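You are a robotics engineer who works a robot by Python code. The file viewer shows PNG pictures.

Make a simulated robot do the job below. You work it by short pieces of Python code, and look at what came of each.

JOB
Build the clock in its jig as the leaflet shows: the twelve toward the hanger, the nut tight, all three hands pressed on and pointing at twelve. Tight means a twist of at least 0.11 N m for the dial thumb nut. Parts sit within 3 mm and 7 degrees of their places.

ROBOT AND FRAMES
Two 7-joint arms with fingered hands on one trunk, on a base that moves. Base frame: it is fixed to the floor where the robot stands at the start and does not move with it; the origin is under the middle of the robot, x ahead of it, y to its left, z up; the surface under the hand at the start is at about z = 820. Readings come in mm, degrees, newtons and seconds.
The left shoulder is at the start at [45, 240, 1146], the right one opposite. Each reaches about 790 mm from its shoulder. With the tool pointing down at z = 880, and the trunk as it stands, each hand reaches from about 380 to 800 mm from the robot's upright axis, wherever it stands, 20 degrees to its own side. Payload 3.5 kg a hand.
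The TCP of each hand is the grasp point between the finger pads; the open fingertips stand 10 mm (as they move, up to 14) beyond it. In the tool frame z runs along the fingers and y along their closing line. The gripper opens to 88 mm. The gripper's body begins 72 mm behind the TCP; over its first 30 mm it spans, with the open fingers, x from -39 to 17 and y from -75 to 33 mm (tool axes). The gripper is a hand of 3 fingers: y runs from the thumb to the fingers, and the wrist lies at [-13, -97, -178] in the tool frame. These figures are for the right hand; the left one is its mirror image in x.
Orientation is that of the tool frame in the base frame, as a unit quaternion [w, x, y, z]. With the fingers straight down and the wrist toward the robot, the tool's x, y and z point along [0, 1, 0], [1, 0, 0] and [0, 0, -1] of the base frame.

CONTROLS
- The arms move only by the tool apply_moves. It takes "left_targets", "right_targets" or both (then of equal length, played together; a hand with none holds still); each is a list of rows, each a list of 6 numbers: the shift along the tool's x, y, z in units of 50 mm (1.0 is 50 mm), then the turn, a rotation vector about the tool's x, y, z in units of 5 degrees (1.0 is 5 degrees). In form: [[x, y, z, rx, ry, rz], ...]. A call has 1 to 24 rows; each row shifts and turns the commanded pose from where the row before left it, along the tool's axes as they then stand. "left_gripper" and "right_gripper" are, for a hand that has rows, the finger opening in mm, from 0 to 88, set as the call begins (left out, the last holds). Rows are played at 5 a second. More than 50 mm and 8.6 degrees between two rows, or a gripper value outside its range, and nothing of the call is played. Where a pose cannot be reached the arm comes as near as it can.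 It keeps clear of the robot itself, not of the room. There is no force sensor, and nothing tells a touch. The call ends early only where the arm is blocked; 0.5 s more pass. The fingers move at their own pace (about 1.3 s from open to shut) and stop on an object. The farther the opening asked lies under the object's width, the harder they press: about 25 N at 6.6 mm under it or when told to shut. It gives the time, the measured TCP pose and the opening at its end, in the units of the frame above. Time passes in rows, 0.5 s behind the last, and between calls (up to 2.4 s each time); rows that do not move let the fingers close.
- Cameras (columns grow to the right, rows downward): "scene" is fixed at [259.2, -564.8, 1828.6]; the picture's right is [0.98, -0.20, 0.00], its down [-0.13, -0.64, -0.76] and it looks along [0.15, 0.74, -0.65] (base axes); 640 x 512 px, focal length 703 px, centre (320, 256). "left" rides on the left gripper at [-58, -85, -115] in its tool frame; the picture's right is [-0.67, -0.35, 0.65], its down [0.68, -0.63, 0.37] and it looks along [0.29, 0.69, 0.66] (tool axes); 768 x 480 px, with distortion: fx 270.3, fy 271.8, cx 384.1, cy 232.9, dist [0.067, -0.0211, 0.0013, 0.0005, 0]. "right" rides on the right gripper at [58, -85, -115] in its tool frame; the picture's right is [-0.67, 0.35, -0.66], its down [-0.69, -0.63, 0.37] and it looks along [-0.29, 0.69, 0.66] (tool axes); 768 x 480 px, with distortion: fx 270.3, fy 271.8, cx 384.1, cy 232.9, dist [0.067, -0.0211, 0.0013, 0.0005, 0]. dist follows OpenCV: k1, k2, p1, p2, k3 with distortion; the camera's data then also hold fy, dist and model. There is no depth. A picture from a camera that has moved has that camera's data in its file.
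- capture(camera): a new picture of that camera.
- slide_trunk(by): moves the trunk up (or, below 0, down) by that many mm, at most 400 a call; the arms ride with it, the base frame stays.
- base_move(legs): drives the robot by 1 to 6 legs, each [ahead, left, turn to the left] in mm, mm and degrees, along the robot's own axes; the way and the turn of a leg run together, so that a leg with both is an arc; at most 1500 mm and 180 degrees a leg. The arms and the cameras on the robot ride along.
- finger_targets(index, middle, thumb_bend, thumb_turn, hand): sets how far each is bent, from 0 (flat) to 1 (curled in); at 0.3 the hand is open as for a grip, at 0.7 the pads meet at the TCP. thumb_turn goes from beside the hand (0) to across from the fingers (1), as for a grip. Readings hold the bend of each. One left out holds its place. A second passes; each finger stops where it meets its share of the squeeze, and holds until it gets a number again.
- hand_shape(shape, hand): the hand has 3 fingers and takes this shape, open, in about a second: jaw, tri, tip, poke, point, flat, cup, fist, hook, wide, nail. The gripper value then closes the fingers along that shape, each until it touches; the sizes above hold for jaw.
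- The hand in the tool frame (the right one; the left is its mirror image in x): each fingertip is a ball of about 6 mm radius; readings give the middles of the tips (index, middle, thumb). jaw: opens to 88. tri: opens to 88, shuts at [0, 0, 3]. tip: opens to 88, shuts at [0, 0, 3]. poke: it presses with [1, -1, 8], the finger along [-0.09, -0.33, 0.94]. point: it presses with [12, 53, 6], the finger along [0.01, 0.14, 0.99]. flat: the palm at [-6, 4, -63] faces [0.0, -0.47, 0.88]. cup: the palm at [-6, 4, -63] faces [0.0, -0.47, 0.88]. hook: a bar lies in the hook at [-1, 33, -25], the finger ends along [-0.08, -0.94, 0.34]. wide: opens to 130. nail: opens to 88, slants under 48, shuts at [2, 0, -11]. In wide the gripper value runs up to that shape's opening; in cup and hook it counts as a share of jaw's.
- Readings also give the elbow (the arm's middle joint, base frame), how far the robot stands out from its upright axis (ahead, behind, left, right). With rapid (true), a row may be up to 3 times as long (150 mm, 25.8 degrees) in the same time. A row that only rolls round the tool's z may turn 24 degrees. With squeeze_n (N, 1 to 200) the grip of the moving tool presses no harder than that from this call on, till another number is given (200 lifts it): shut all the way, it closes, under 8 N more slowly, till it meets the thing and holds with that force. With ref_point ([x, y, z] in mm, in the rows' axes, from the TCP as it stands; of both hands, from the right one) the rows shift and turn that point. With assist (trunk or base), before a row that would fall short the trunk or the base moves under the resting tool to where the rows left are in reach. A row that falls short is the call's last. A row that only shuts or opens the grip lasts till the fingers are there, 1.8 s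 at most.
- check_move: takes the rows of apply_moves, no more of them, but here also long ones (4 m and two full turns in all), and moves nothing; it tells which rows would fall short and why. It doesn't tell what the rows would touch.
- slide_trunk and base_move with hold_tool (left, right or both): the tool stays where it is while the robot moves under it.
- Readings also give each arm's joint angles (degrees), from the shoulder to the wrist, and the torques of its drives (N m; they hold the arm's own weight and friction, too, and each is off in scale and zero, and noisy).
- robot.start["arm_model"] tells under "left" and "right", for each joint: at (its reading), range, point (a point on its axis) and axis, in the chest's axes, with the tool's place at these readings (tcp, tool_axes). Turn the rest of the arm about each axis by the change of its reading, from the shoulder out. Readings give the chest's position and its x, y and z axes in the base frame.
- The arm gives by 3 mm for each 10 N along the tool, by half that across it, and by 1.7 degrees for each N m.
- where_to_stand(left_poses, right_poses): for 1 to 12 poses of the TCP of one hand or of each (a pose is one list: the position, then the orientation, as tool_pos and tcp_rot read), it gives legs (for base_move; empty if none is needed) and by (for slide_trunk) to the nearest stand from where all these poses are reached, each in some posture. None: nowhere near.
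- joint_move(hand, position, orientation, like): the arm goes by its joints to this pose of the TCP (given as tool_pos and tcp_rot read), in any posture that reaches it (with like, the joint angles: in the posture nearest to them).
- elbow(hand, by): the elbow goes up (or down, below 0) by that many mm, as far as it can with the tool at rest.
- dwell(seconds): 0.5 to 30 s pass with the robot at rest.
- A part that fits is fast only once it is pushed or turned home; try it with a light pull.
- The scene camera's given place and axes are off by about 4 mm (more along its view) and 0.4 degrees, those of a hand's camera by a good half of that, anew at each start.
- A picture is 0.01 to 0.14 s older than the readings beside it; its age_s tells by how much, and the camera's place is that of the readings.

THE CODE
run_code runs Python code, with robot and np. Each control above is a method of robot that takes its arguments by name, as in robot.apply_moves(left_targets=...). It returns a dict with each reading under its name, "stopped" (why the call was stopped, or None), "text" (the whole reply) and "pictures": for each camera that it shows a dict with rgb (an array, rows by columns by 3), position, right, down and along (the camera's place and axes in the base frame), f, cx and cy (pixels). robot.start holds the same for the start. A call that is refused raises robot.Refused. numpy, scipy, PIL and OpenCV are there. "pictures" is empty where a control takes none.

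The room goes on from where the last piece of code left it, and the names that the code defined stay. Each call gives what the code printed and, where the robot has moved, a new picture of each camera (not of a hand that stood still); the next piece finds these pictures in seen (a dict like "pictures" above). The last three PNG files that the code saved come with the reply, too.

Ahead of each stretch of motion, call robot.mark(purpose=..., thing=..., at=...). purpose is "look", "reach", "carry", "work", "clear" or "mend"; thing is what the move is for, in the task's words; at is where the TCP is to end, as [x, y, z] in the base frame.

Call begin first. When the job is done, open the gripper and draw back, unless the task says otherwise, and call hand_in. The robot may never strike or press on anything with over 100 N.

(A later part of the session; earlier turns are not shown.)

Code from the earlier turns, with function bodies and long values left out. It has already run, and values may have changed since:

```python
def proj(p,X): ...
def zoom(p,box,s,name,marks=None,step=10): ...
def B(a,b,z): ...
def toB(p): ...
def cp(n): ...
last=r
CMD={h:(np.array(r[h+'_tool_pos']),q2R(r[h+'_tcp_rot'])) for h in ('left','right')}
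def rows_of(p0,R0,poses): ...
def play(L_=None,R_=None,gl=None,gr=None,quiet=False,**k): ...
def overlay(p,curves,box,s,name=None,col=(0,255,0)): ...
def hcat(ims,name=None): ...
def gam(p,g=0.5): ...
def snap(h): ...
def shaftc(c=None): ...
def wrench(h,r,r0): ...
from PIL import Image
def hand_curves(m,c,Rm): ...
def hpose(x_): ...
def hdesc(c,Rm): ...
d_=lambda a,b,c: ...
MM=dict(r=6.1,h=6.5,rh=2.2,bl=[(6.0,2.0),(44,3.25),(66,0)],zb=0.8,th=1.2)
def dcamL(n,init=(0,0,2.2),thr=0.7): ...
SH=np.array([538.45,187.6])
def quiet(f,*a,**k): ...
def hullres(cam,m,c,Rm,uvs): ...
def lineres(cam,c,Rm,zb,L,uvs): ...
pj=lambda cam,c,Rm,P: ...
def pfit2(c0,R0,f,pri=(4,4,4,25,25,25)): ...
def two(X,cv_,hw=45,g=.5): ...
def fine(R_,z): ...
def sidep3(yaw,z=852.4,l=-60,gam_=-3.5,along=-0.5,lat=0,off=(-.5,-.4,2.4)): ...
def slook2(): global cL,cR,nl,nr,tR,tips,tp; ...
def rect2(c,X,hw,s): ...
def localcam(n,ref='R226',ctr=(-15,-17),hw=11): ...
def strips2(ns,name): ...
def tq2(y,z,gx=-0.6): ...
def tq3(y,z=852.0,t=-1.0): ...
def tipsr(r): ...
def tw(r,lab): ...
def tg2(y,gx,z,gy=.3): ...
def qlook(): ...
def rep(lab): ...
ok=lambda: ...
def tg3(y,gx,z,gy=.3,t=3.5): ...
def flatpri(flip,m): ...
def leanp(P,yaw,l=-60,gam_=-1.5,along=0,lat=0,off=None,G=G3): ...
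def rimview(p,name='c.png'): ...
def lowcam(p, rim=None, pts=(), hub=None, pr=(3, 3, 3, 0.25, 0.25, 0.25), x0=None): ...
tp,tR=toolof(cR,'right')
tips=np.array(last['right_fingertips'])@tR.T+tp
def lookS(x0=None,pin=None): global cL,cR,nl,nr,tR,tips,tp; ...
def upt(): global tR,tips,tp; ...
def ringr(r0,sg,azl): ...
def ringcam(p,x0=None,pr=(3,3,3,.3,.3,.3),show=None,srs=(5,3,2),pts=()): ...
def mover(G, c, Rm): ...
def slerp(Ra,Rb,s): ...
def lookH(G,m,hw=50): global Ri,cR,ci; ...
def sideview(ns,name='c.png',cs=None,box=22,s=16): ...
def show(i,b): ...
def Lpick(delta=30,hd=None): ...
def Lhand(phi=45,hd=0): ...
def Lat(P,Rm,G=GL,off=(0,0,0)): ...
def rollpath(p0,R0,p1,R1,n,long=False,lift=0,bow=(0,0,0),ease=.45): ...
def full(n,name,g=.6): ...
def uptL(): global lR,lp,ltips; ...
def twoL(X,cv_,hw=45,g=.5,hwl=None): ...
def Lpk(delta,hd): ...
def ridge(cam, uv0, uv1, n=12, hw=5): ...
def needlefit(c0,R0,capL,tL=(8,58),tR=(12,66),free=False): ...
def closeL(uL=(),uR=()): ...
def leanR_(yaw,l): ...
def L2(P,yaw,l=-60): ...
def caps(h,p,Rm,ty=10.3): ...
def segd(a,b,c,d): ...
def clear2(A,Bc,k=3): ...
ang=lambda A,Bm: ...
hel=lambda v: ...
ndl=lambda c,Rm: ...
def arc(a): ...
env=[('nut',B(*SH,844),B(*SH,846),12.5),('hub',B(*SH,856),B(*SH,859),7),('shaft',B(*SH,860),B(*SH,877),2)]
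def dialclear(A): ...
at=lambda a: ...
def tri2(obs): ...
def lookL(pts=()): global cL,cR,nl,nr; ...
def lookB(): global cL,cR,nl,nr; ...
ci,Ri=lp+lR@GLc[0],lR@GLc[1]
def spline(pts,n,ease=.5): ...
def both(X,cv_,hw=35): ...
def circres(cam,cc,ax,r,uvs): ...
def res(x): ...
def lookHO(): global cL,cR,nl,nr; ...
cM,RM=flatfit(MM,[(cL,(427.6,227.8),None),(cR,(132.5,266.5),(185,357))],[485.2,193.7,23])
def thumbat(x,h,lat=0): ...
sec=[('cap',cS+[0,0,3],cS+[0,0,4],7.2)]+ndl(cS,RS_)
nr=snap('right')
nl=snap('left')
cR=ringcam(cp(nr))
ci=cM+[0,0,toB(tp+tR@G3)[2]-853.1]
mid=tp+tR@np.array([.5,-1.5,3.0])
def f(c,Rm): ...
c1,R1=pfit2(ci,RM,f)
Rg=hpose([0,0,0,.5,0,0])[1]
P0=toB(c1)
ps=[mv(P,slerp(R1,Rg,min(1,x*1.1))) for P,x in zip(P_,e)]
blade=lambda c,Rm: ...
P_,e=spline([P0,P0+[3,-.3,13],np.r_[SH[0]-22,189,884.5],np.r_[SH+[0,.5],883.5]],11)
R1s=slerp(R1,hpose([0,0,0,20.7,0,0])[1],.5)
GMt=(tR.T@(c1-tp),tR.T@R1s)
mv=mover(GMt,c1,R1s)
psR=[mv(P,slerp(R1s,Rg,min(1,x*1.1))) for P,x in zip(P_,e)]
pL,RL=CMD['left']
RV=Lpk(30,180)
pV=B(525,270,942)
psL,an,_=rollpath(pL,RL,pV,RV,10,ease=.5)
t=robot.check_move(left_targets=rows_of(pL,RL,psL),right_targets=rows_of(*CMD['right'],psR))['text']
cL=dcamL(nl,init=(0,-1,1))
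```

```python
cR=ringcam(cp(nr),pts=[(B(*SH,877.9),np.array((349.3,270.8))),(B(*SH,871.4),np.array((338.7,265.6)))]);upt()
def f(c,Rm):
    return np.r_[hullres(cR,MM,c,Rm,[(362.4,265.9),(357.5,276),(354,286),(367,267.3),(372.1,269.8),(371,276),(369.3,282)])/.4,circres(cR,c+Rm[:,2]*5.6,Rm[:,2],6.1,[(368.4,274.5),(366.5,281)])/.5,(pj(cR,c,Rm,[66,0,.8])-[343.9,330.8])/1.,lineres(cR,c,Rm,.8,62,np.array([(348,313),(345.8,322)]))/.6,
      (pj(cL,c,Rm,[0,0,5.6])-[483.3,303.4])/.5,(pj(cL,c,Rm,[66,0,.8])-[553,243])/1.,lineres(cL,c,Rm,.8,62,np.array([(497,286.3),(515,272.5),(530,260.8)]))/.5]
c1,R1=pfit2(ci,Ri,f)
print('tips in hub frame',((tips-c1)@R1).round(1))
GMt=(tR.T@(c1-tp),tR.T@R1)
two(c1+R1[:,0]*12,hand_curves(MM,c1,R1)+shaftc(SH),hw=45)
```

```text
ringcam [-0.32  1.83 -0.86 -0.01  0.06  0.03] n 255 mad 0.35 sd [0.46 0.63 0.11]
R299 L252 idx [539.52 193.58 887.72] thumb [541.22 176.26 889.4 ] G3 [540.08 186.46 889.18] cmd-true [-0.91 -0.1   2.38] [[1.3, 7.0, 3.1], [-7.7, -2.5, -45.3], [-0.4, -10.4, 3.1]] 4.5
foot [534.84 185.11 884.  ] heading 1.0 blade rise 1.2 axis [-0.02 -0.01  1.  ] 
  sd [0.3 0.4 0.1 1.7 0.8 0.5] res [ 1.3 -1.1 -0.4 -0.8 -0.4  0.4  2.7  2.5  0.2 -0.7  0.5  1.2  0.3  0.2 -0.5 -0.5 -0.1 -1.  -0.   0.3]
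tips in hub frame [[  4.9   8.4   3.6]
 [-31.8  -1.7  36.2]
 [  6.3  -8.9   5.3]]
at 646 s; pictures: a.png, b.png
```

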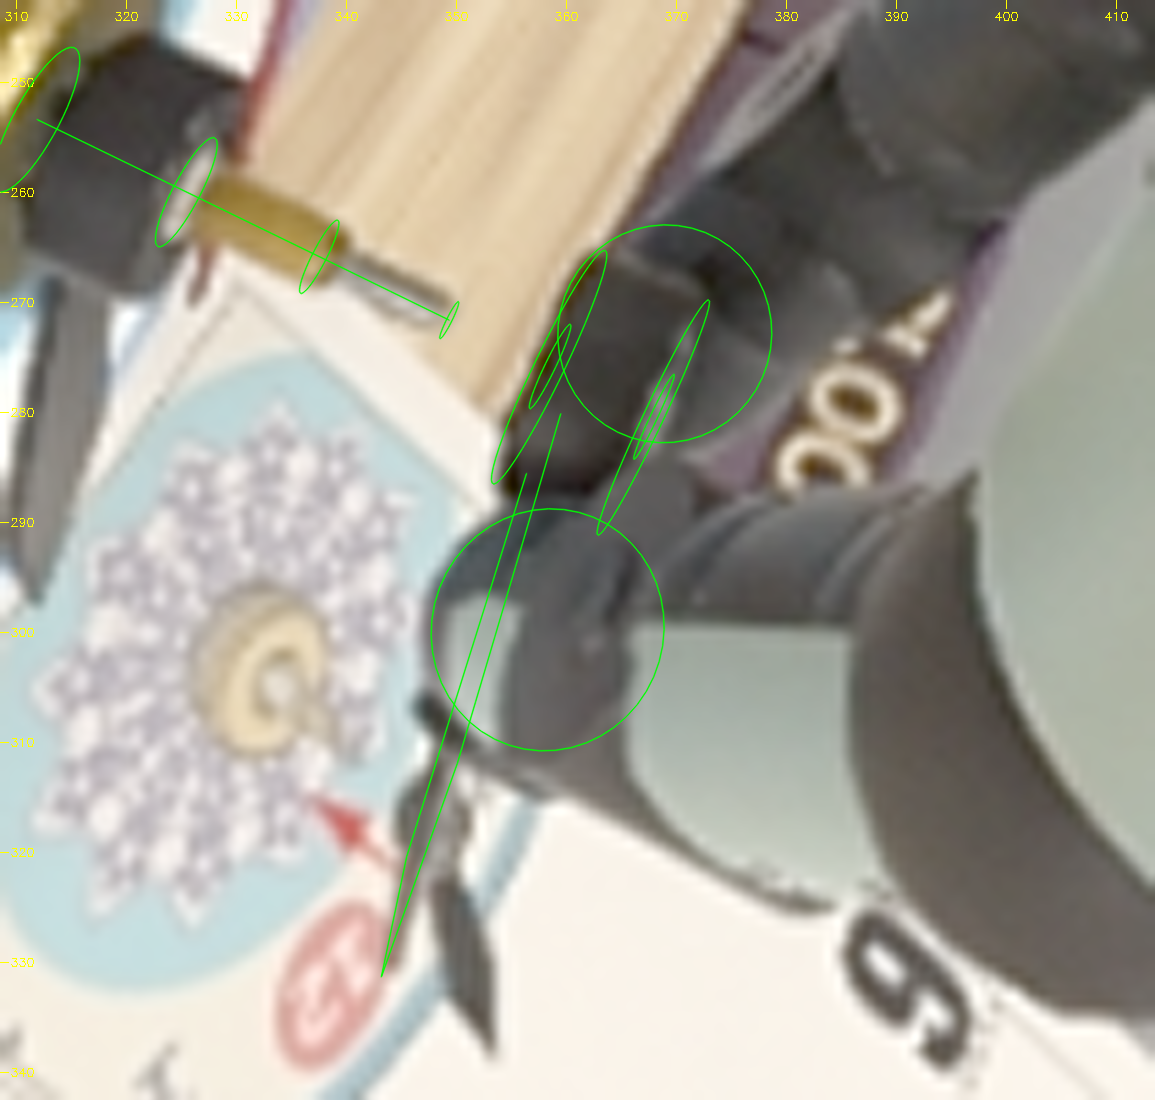

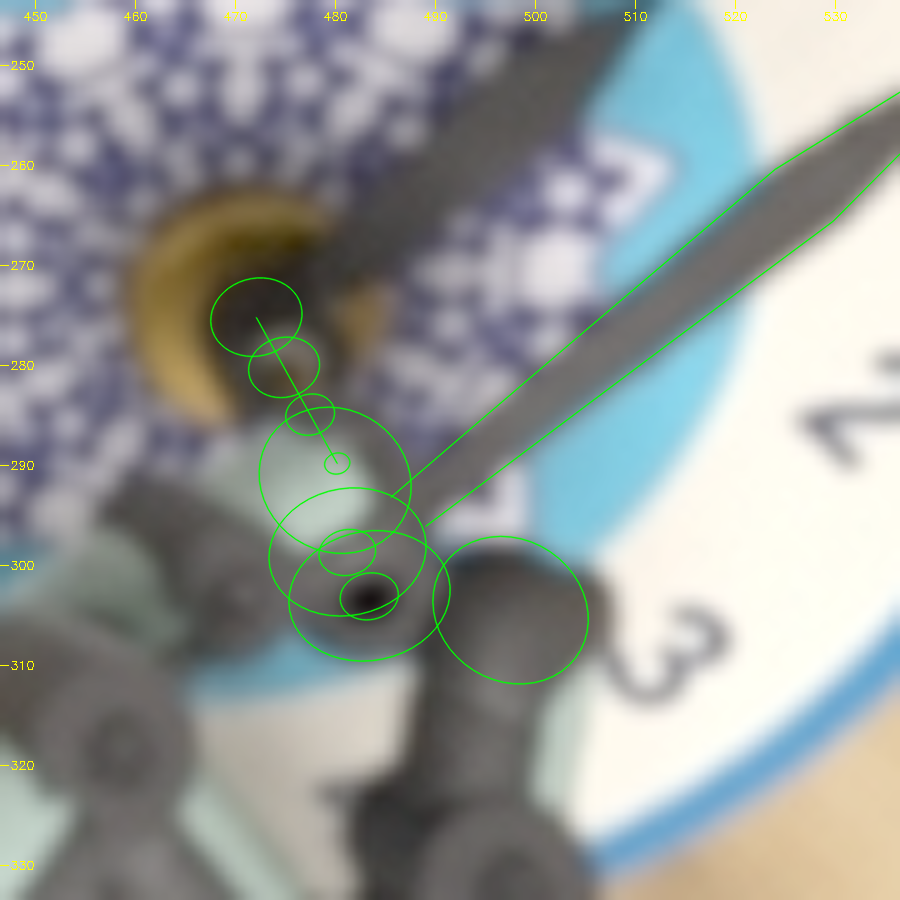

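```python
ST=np.array([538.25,187.95]);Rg=hpose([0,0,0,.5,0,0])[1];mv=mover(GMt,c1,R1)
play(R_=[mv((*(toB(c1)[:2]+(ST-toB(c1)[:2])*s),z),slerp(R1,Rg,s)) for s,z in ((.45,883.4),(.9,882),(1,880.6),(1,879.8))])
def lookT(G,m,hw=40):
    global nr,nl,cL,cR,ci,Ri
    nr=snap('right');nl=snap('left');cL=quiet(dcamL,nl,(0,-1,1));cR=ringcam(cp(nr));upt();ci,Ri=tp+tR@G[0],tR@G[1];print(hdesc(ci,Ri))
    two(ci+Ri[:,0]*3+[0,0,-2],hand_curves(m,ci,Ri)+shaftc(ST),hw=hw)
    a=proj(cR,B(*SH,ci[2]))[0].astype(int);b=proj(cL,B(*SH,ci[2]+3))[0].astype(int)
    Image.fromarray(hcat([zoom(gam(cR,.38),(a[0]-28,a[1]-25,a[0]+25,a[1]+25),13,None),zoom(gam(cL,.55),(b[0]-22,b[1]-22,b[0]+22,b[1]+22),14,None)])).save('c.png')
lookT(GMt,MM,35)
```

```text
t 646.7 chest [24.5, 128.4, 1149.3]
right [429.8 378.4 887.5] B [540.91 187.95 887.5 ] err [ 0.92 -1.05 -1.08] rot err [ 0.1  -0.25 -0.06] w 4.5 
   q [76.3, 31.4, -87.4, 111.4, 16.1, -63.0, 32.5] el [450.3, -22.9, 1065.8] tips [[1.3, 7.0, 3.1], [-7.7, -2.5, -45.3], [-0.4, -10.4, 3.1]]
ringcam [-0.12  1.67 -0.34 -0.05 -0.06  0.03] n 260 mad 0.36 sd [0.44 0.61 0.1 ]
R300 L253 idx [542.96 196.67 883.55] thumb [544.53 179.35 885.38] G3 [543.48 189.56 885.07] cmd-true [-0.79 -0.37  2.17] [[1.3, 7.0, 3.1], [-7.7, -2.5, -45.3], [-0.4, -10.4, 3.1]] 4.5
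foot [538.13 188.21 880.01] heading 0.4 blade rise 0.1 axis [-0.  0.  1.]
at 647 s; pictures: scene, right, a.png, b.png, c.png
```

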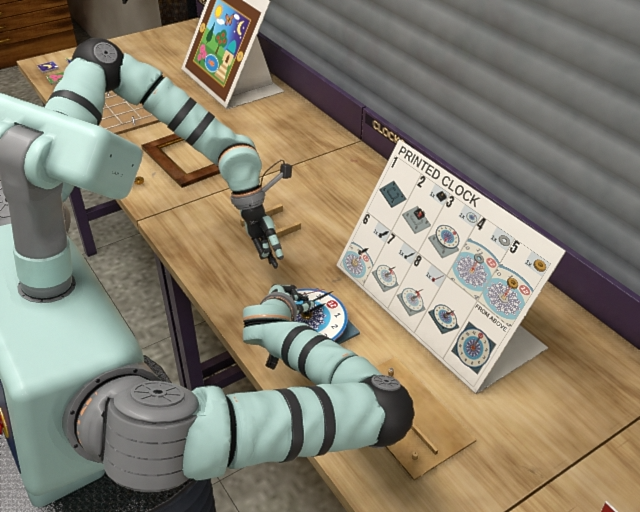

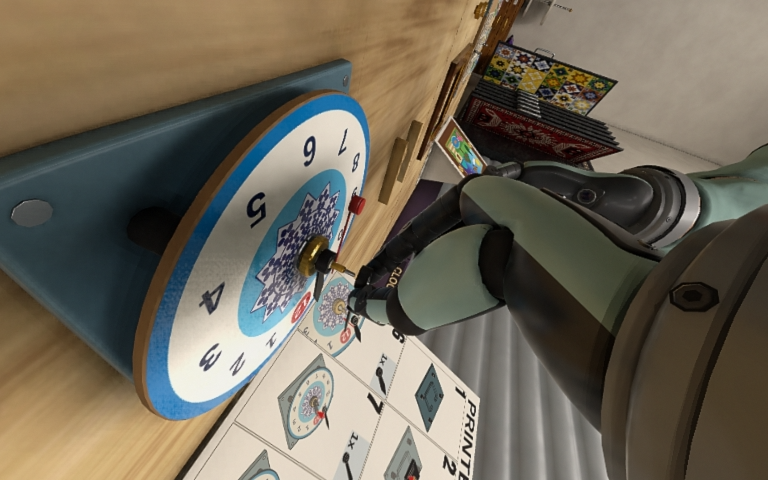

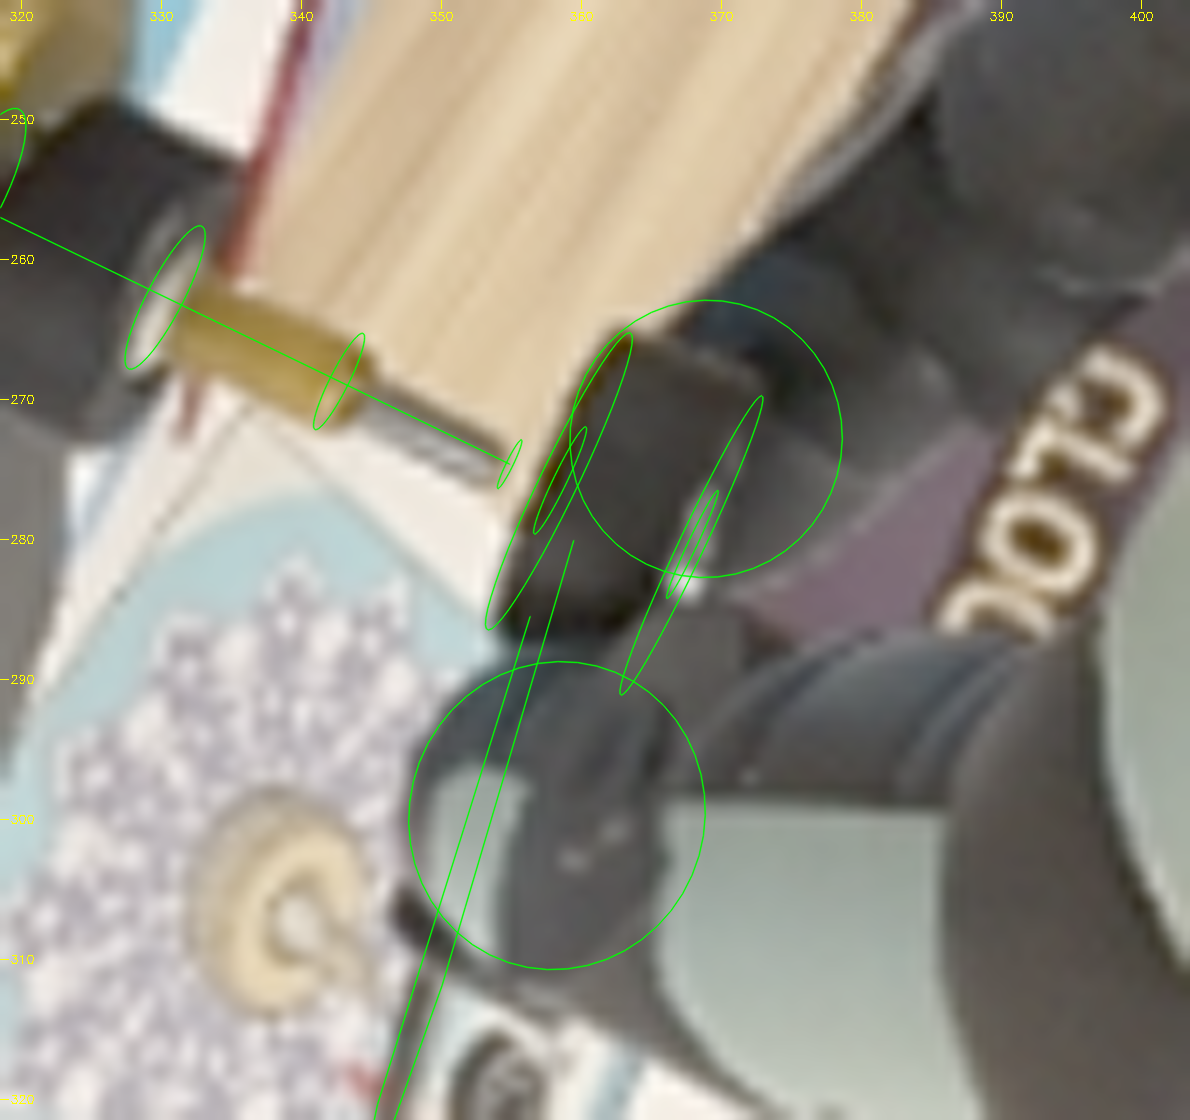

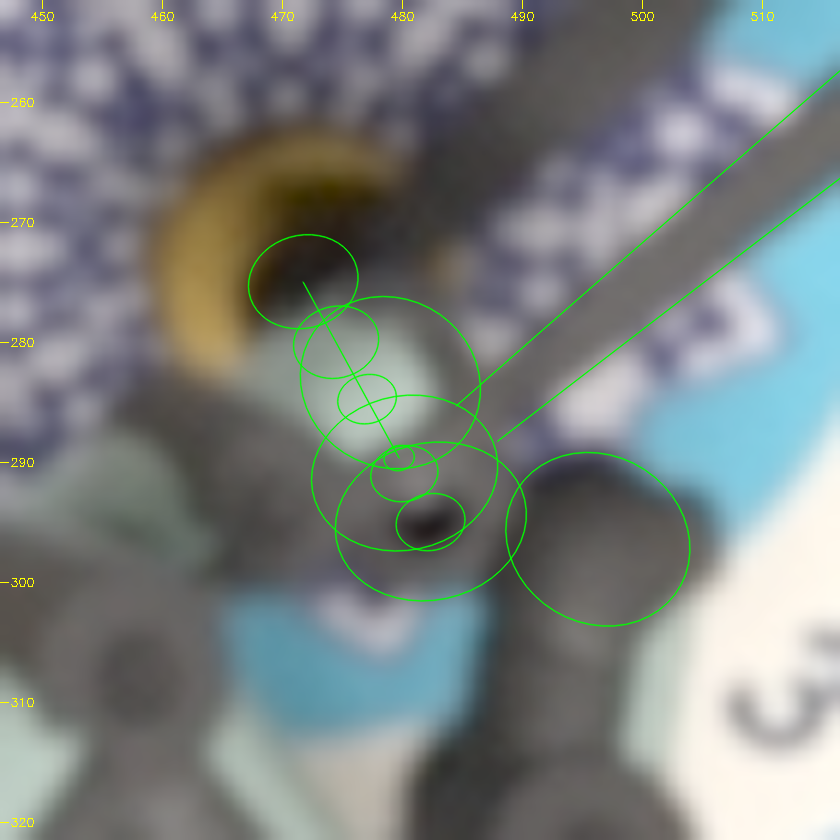

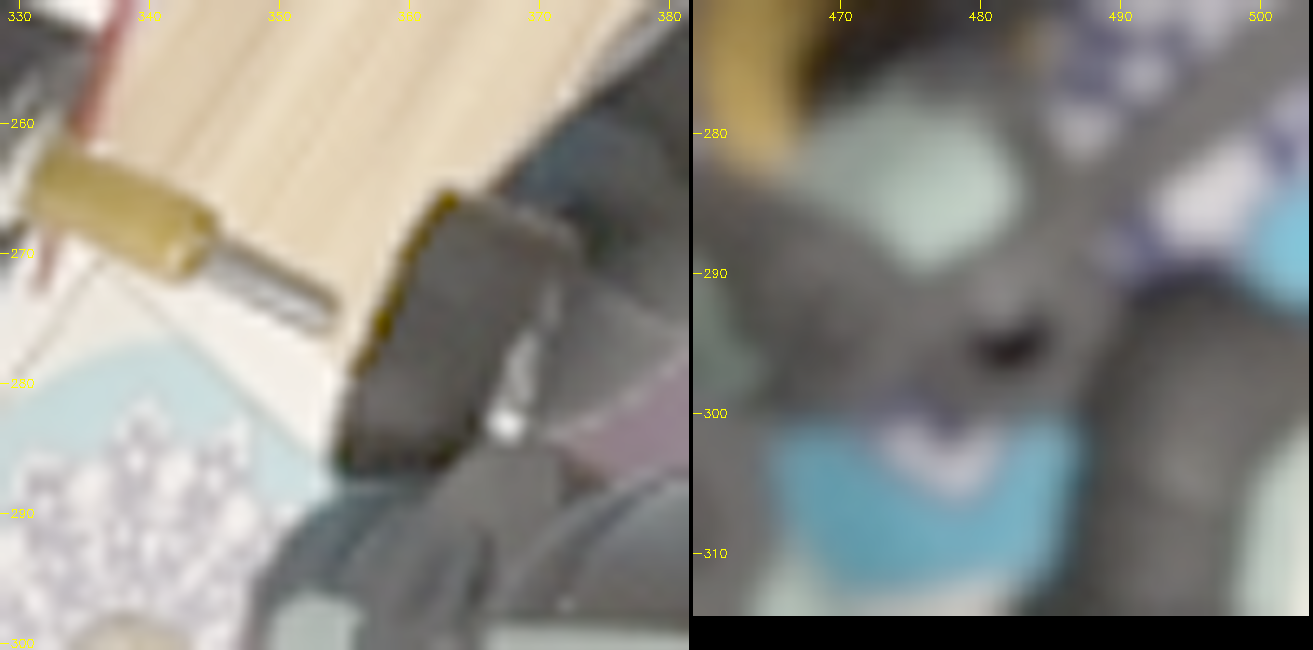

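```python
r0=last;T2=ST+[.1,-.35]
robot.mark(purpose='work',thing='minute hand (thread it on the shaft)',at=list(mv((*T2,864),Rg)[0]))
play(R_=[mv((*T2,z),Rg) for z in (878.3,876,873.7,872.2)])
lookT(GMt,MM,35);print(wrench('right',last,r0).round(1))
```

```text
t 647.8 chest [24.5, 128.5, 1149.3]
right [429.3 377.  880.1] B [539.92 186.85 880.1 ] err [ 0.2  -2.17 -0.88] rot err [ 0.1  -0.25 -0.06] w 4.5 
   q [75.3, 31.3, -87.7, 110.8, 14.8, -62.4, 32.6] el [448.8, -24.5, 1057.0] tips [[1.3, 7.0, 3.1], [-7.7, -2.5, -45.3], [-0.4, -10.4, 3.1]]
ringcam [ 0.57  0.38 -0.51  0.02 -0.04 -0.  ] n 238 mad 0.33 sd [0.44 0.6  0.1 ]
R301 L254 idx [542.79 195.67 876.42] thumb [544.34 178.36 878.25] G3 [543.3  188.57 877.95] cmd-true [-0.51  0.27  1.7 ] [[1.3, 7.0, 3.1], [-7.7, -2.5, -45.3], [-0.4, -10.4, 3.1]] 4.5
foot [537.95 187.22 872.88] heading 0.4 blade rise 0.0 axis [-0.  0.  1.]
[ 0.7  0.9 -0.7]
at 648 s; pictures: scene, right, a.png, b.png, c.png
```

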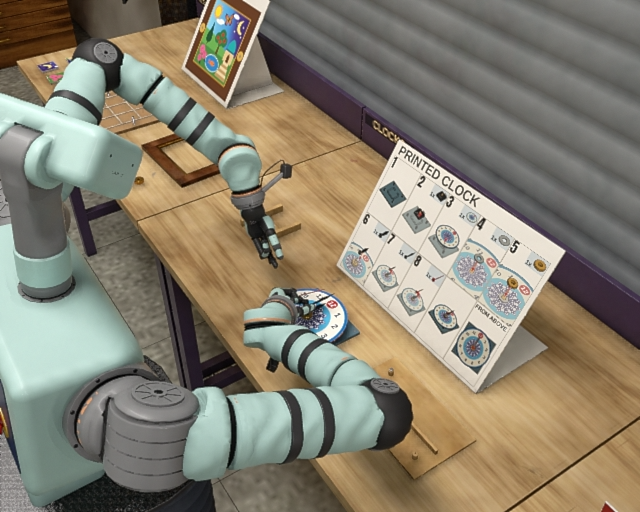

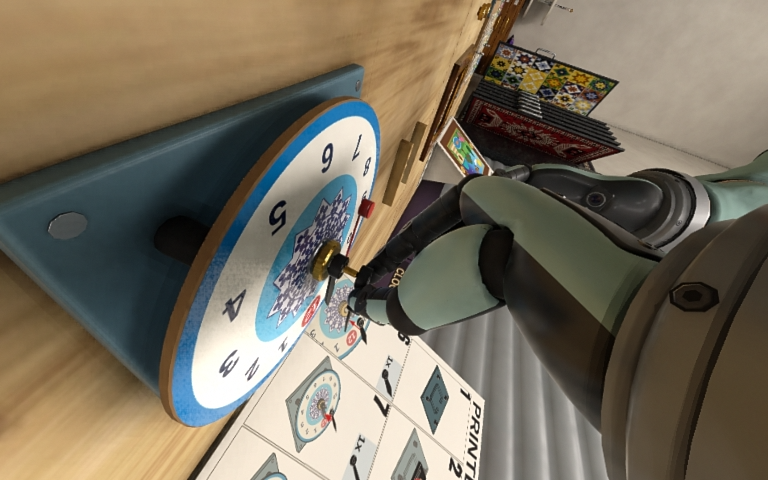

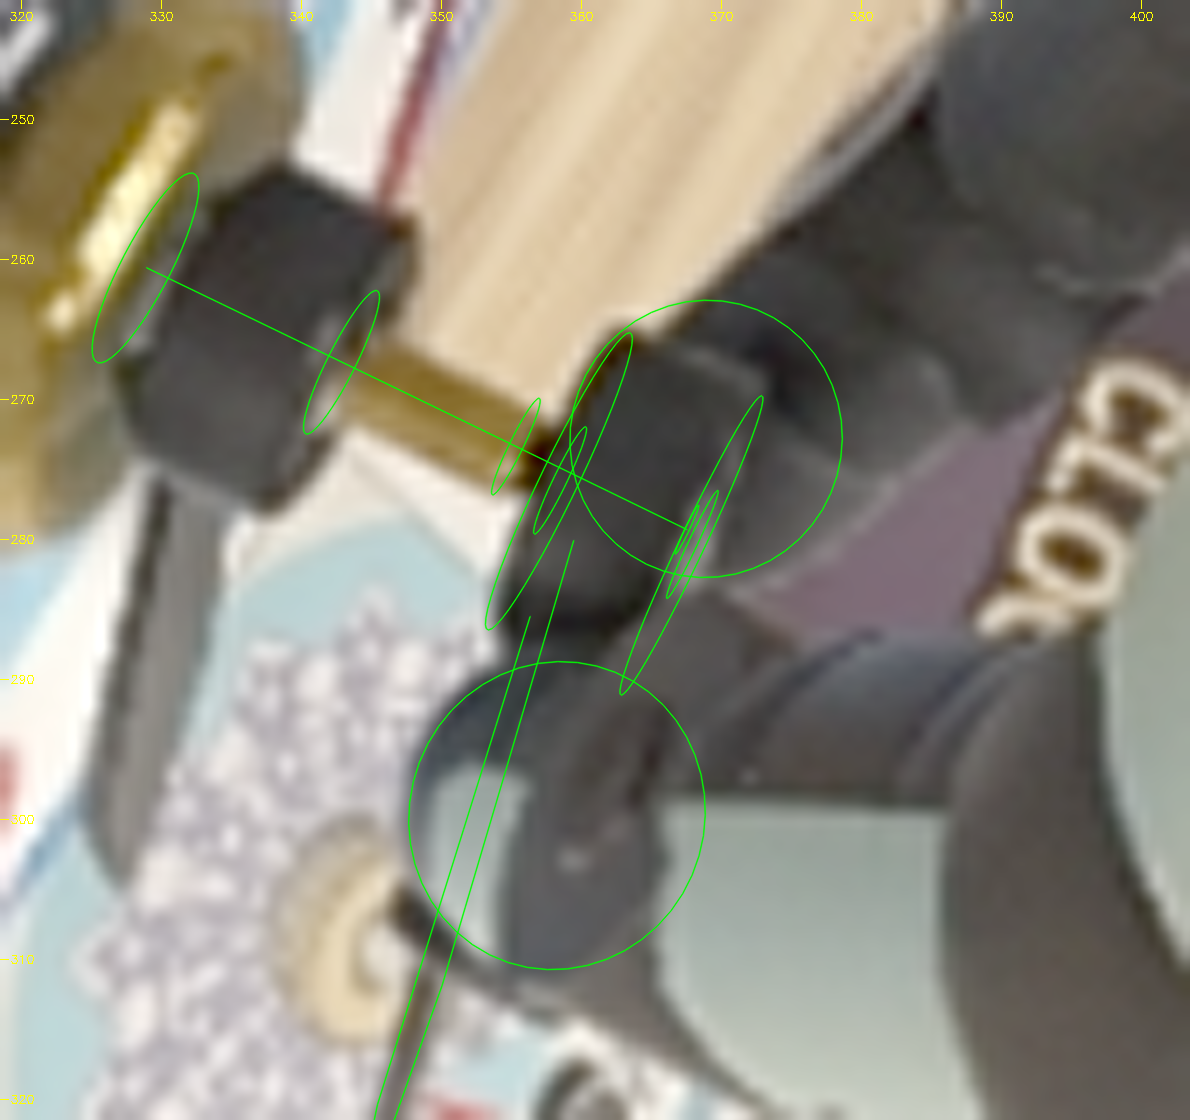

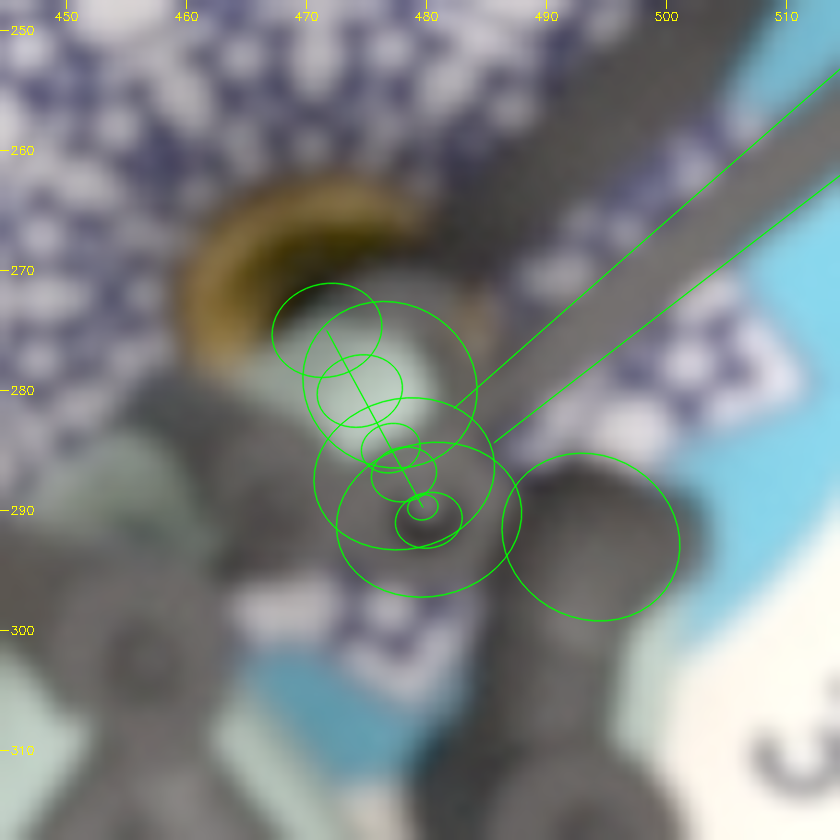

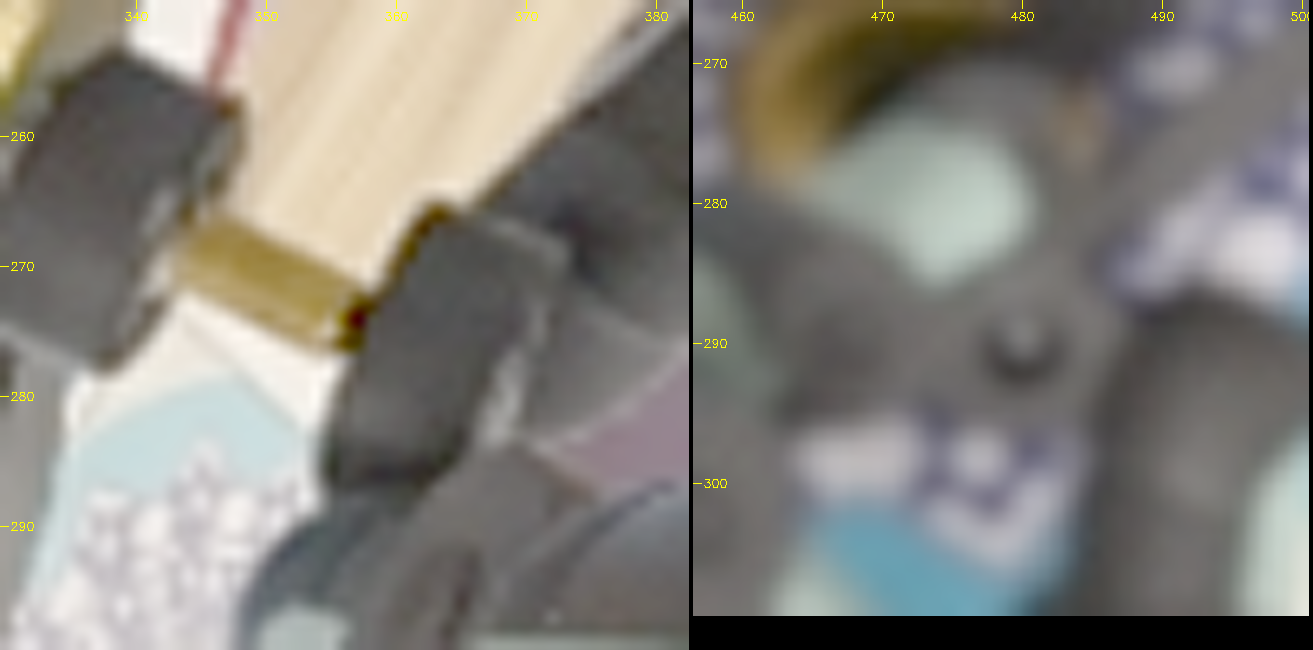

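```python
r0=last;T2=T2+[.35,.65]
play(R_=[mv((*T2,z),Rg) for z in (871.9,871,869.8,868.5,867.3)])
lookT(GMt,MM,35);print(wrench('right',last,r0).round(1))
```

```text
t 649.1 chest [24.6, 128.3, 1149.3]
right [429.5 378.1 875.3] B [540.52 187.79 875.3 ] err [ 0.32 -1.8  -0.78] rot err [ 0.1  -0.25 -0.06] w 4.4 
   q [74.8, 30.7, -87.8, 109.9, 14.0, -62.1, 32.6] el [448.2, -23.3, 1055.2] tips [[1.3, 7.0, 3.1], [-7.7, -2.5, -45.3], [-1.1, -10.1, 3.0]]
ringcam [ 1.02  1.23 -0.39 -0.01  0.09  0.01] n 227 mad 0.33 sd [0.43 0.6  0.1 ]
R302 L255 idx [543.32 196.7  871.52] thumb [545.13 179.71 874.  ] G3 [543.83 189.6  873.05] cmd-true [-0.69 -0.11  1.69] [[1.3, 7.0, 3.1], [-7.7, -2.5, -45.3], [-1.1, -10.1, 3.0]] 4.4
foot [538.47 188.25 867.99] heading 0.4 blade rise 0.0 axis [-0.  0.  1.]
[-0.4 -2.2  1. ]
at 649 s; pictures: scene, right, a.png, b.png, c.png
```

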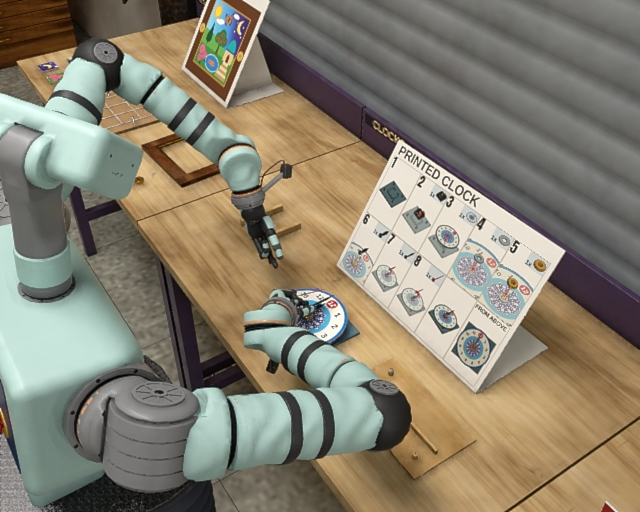

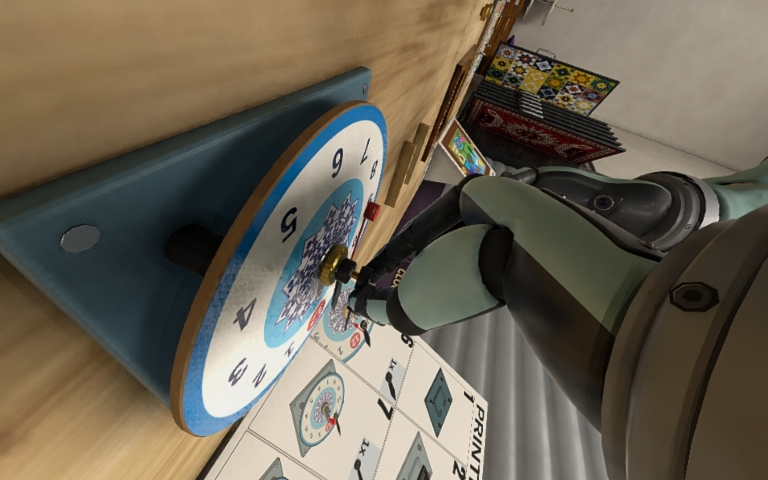

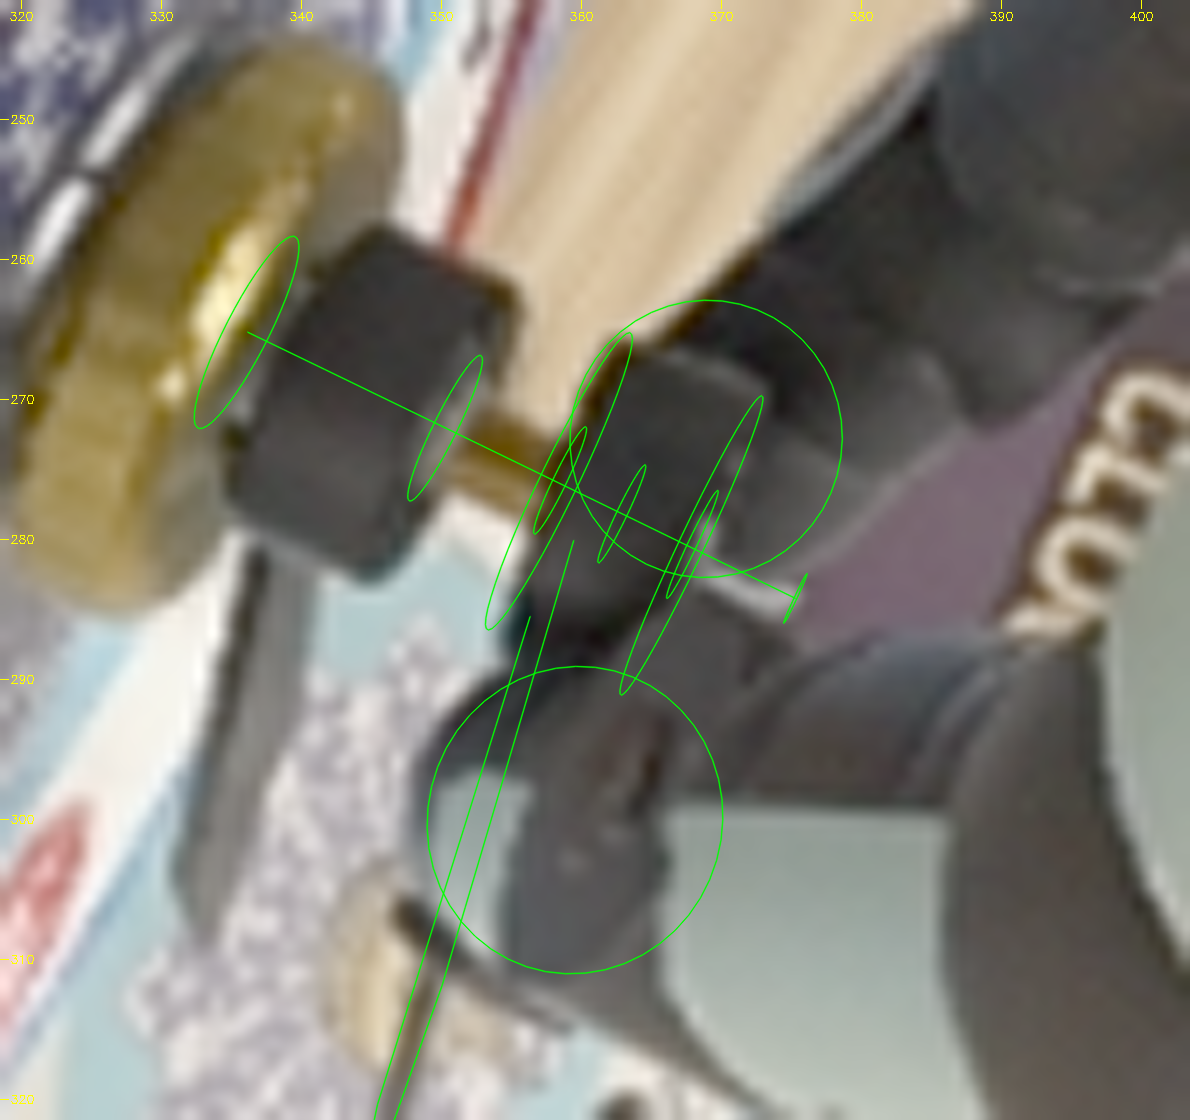

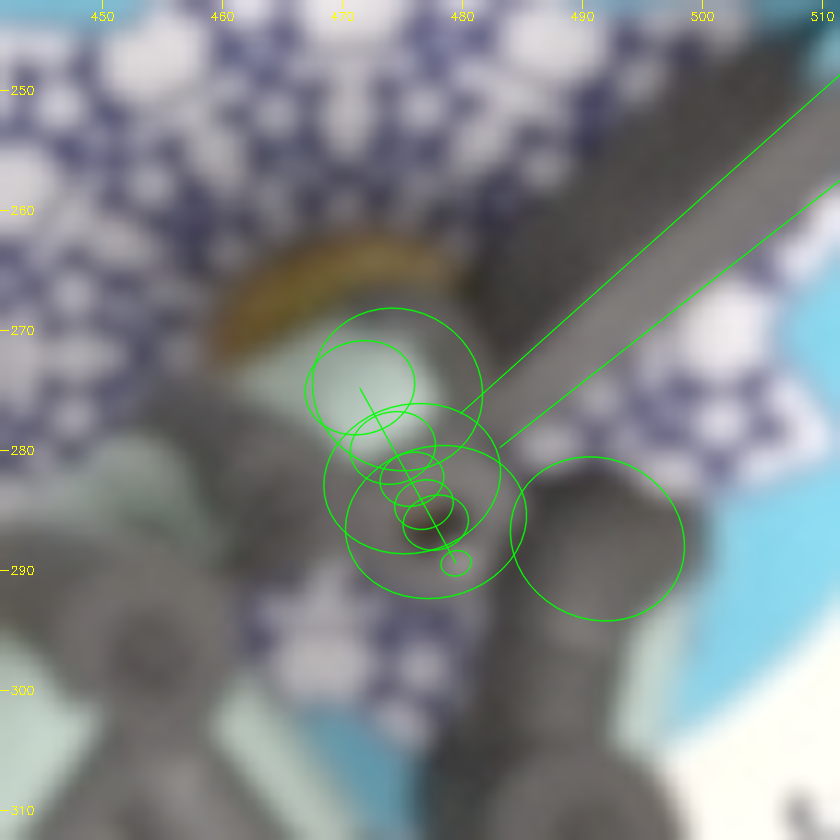

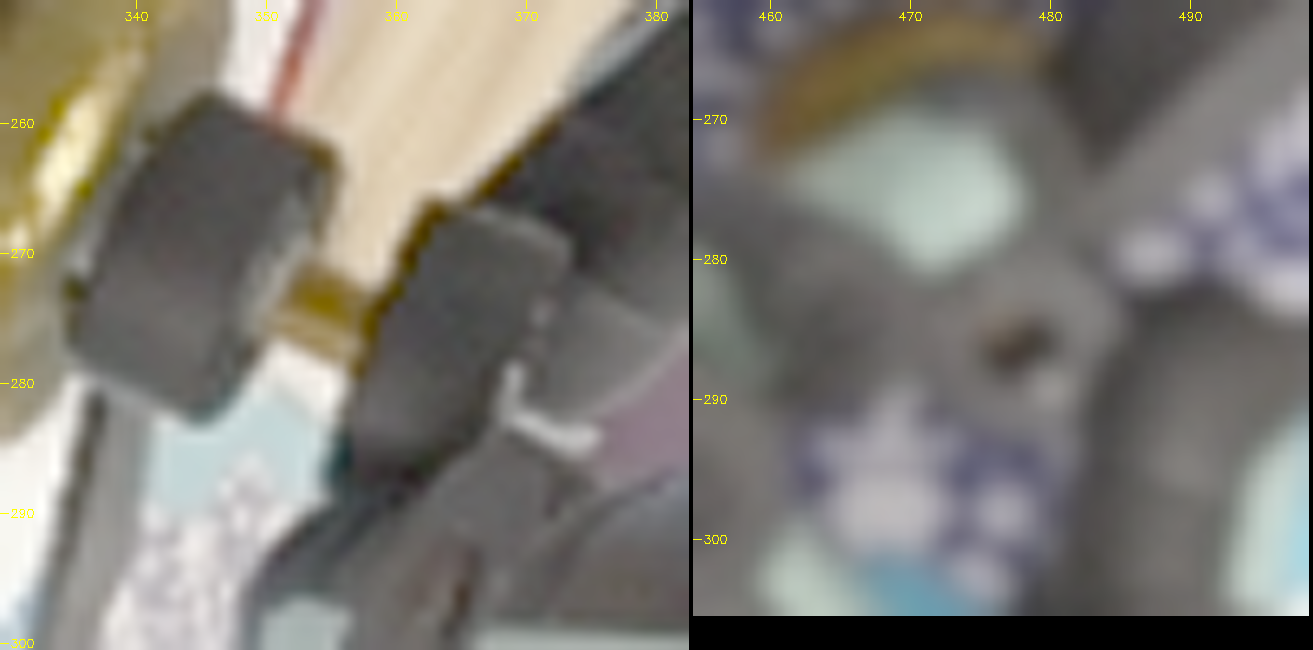

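```python
r0=last;T2=T2+[-.1,-.3];nA=nr
robot.mark(purpose='work',thing='minute hand (press on)',at=list(mv((*T2,862),Rg)[0]))
play(R_=[mv((*T2,z),Rg) for z in (866.4,865.3,864.2,863.2,862.4)],squeeze_n=7)
lookT(GMt,MM,35);print(wrench('right',last,r0).round(1))
```

```text
t 650.5 chest [24.3, 128.2, 1149.3]
right [429.7 378.8 870.7] B [540.97 188.36 870.7 ] err [ 0.5  -0.78 -0.48] rot err [ 0.1  -0.25 -0.06] w 4.4 
   q [74.2, 30.5, -88.0, 109.2, 13.0, -61.5, 32.5] el [444.4, -22.1, 1049.7] tips [[1.3, 7.0, 3.1], [-7.7, -2.5, -45.3], [-1.1, -10.1, 3.0]]
ringcam [ 0.61  1.55 -0.56 -0.    0.02  0.02] n 215 mad 0.30 sd [0.44 0.6  0.1 ]
R303 L256 idx [543.84 196.47 866.5 ] thumb [545.68 179.48 868.97] G3 [544.37 189.36 868.02] cmd-true [-1.32 -0.17  1.82] [[1.3, 7.0, 3.1], [-7.7, -2.5, -45.3], [-1.1, -10.1, 3.0]] 4.4
foot [539.01 188.01 862.96] heading 0.5 blade rise 0.1 axis [-0.  0.  1.]
[0.8 1.  1.2]
at 651 s; pictures: scene, right, a.png, b.png, c.png
```

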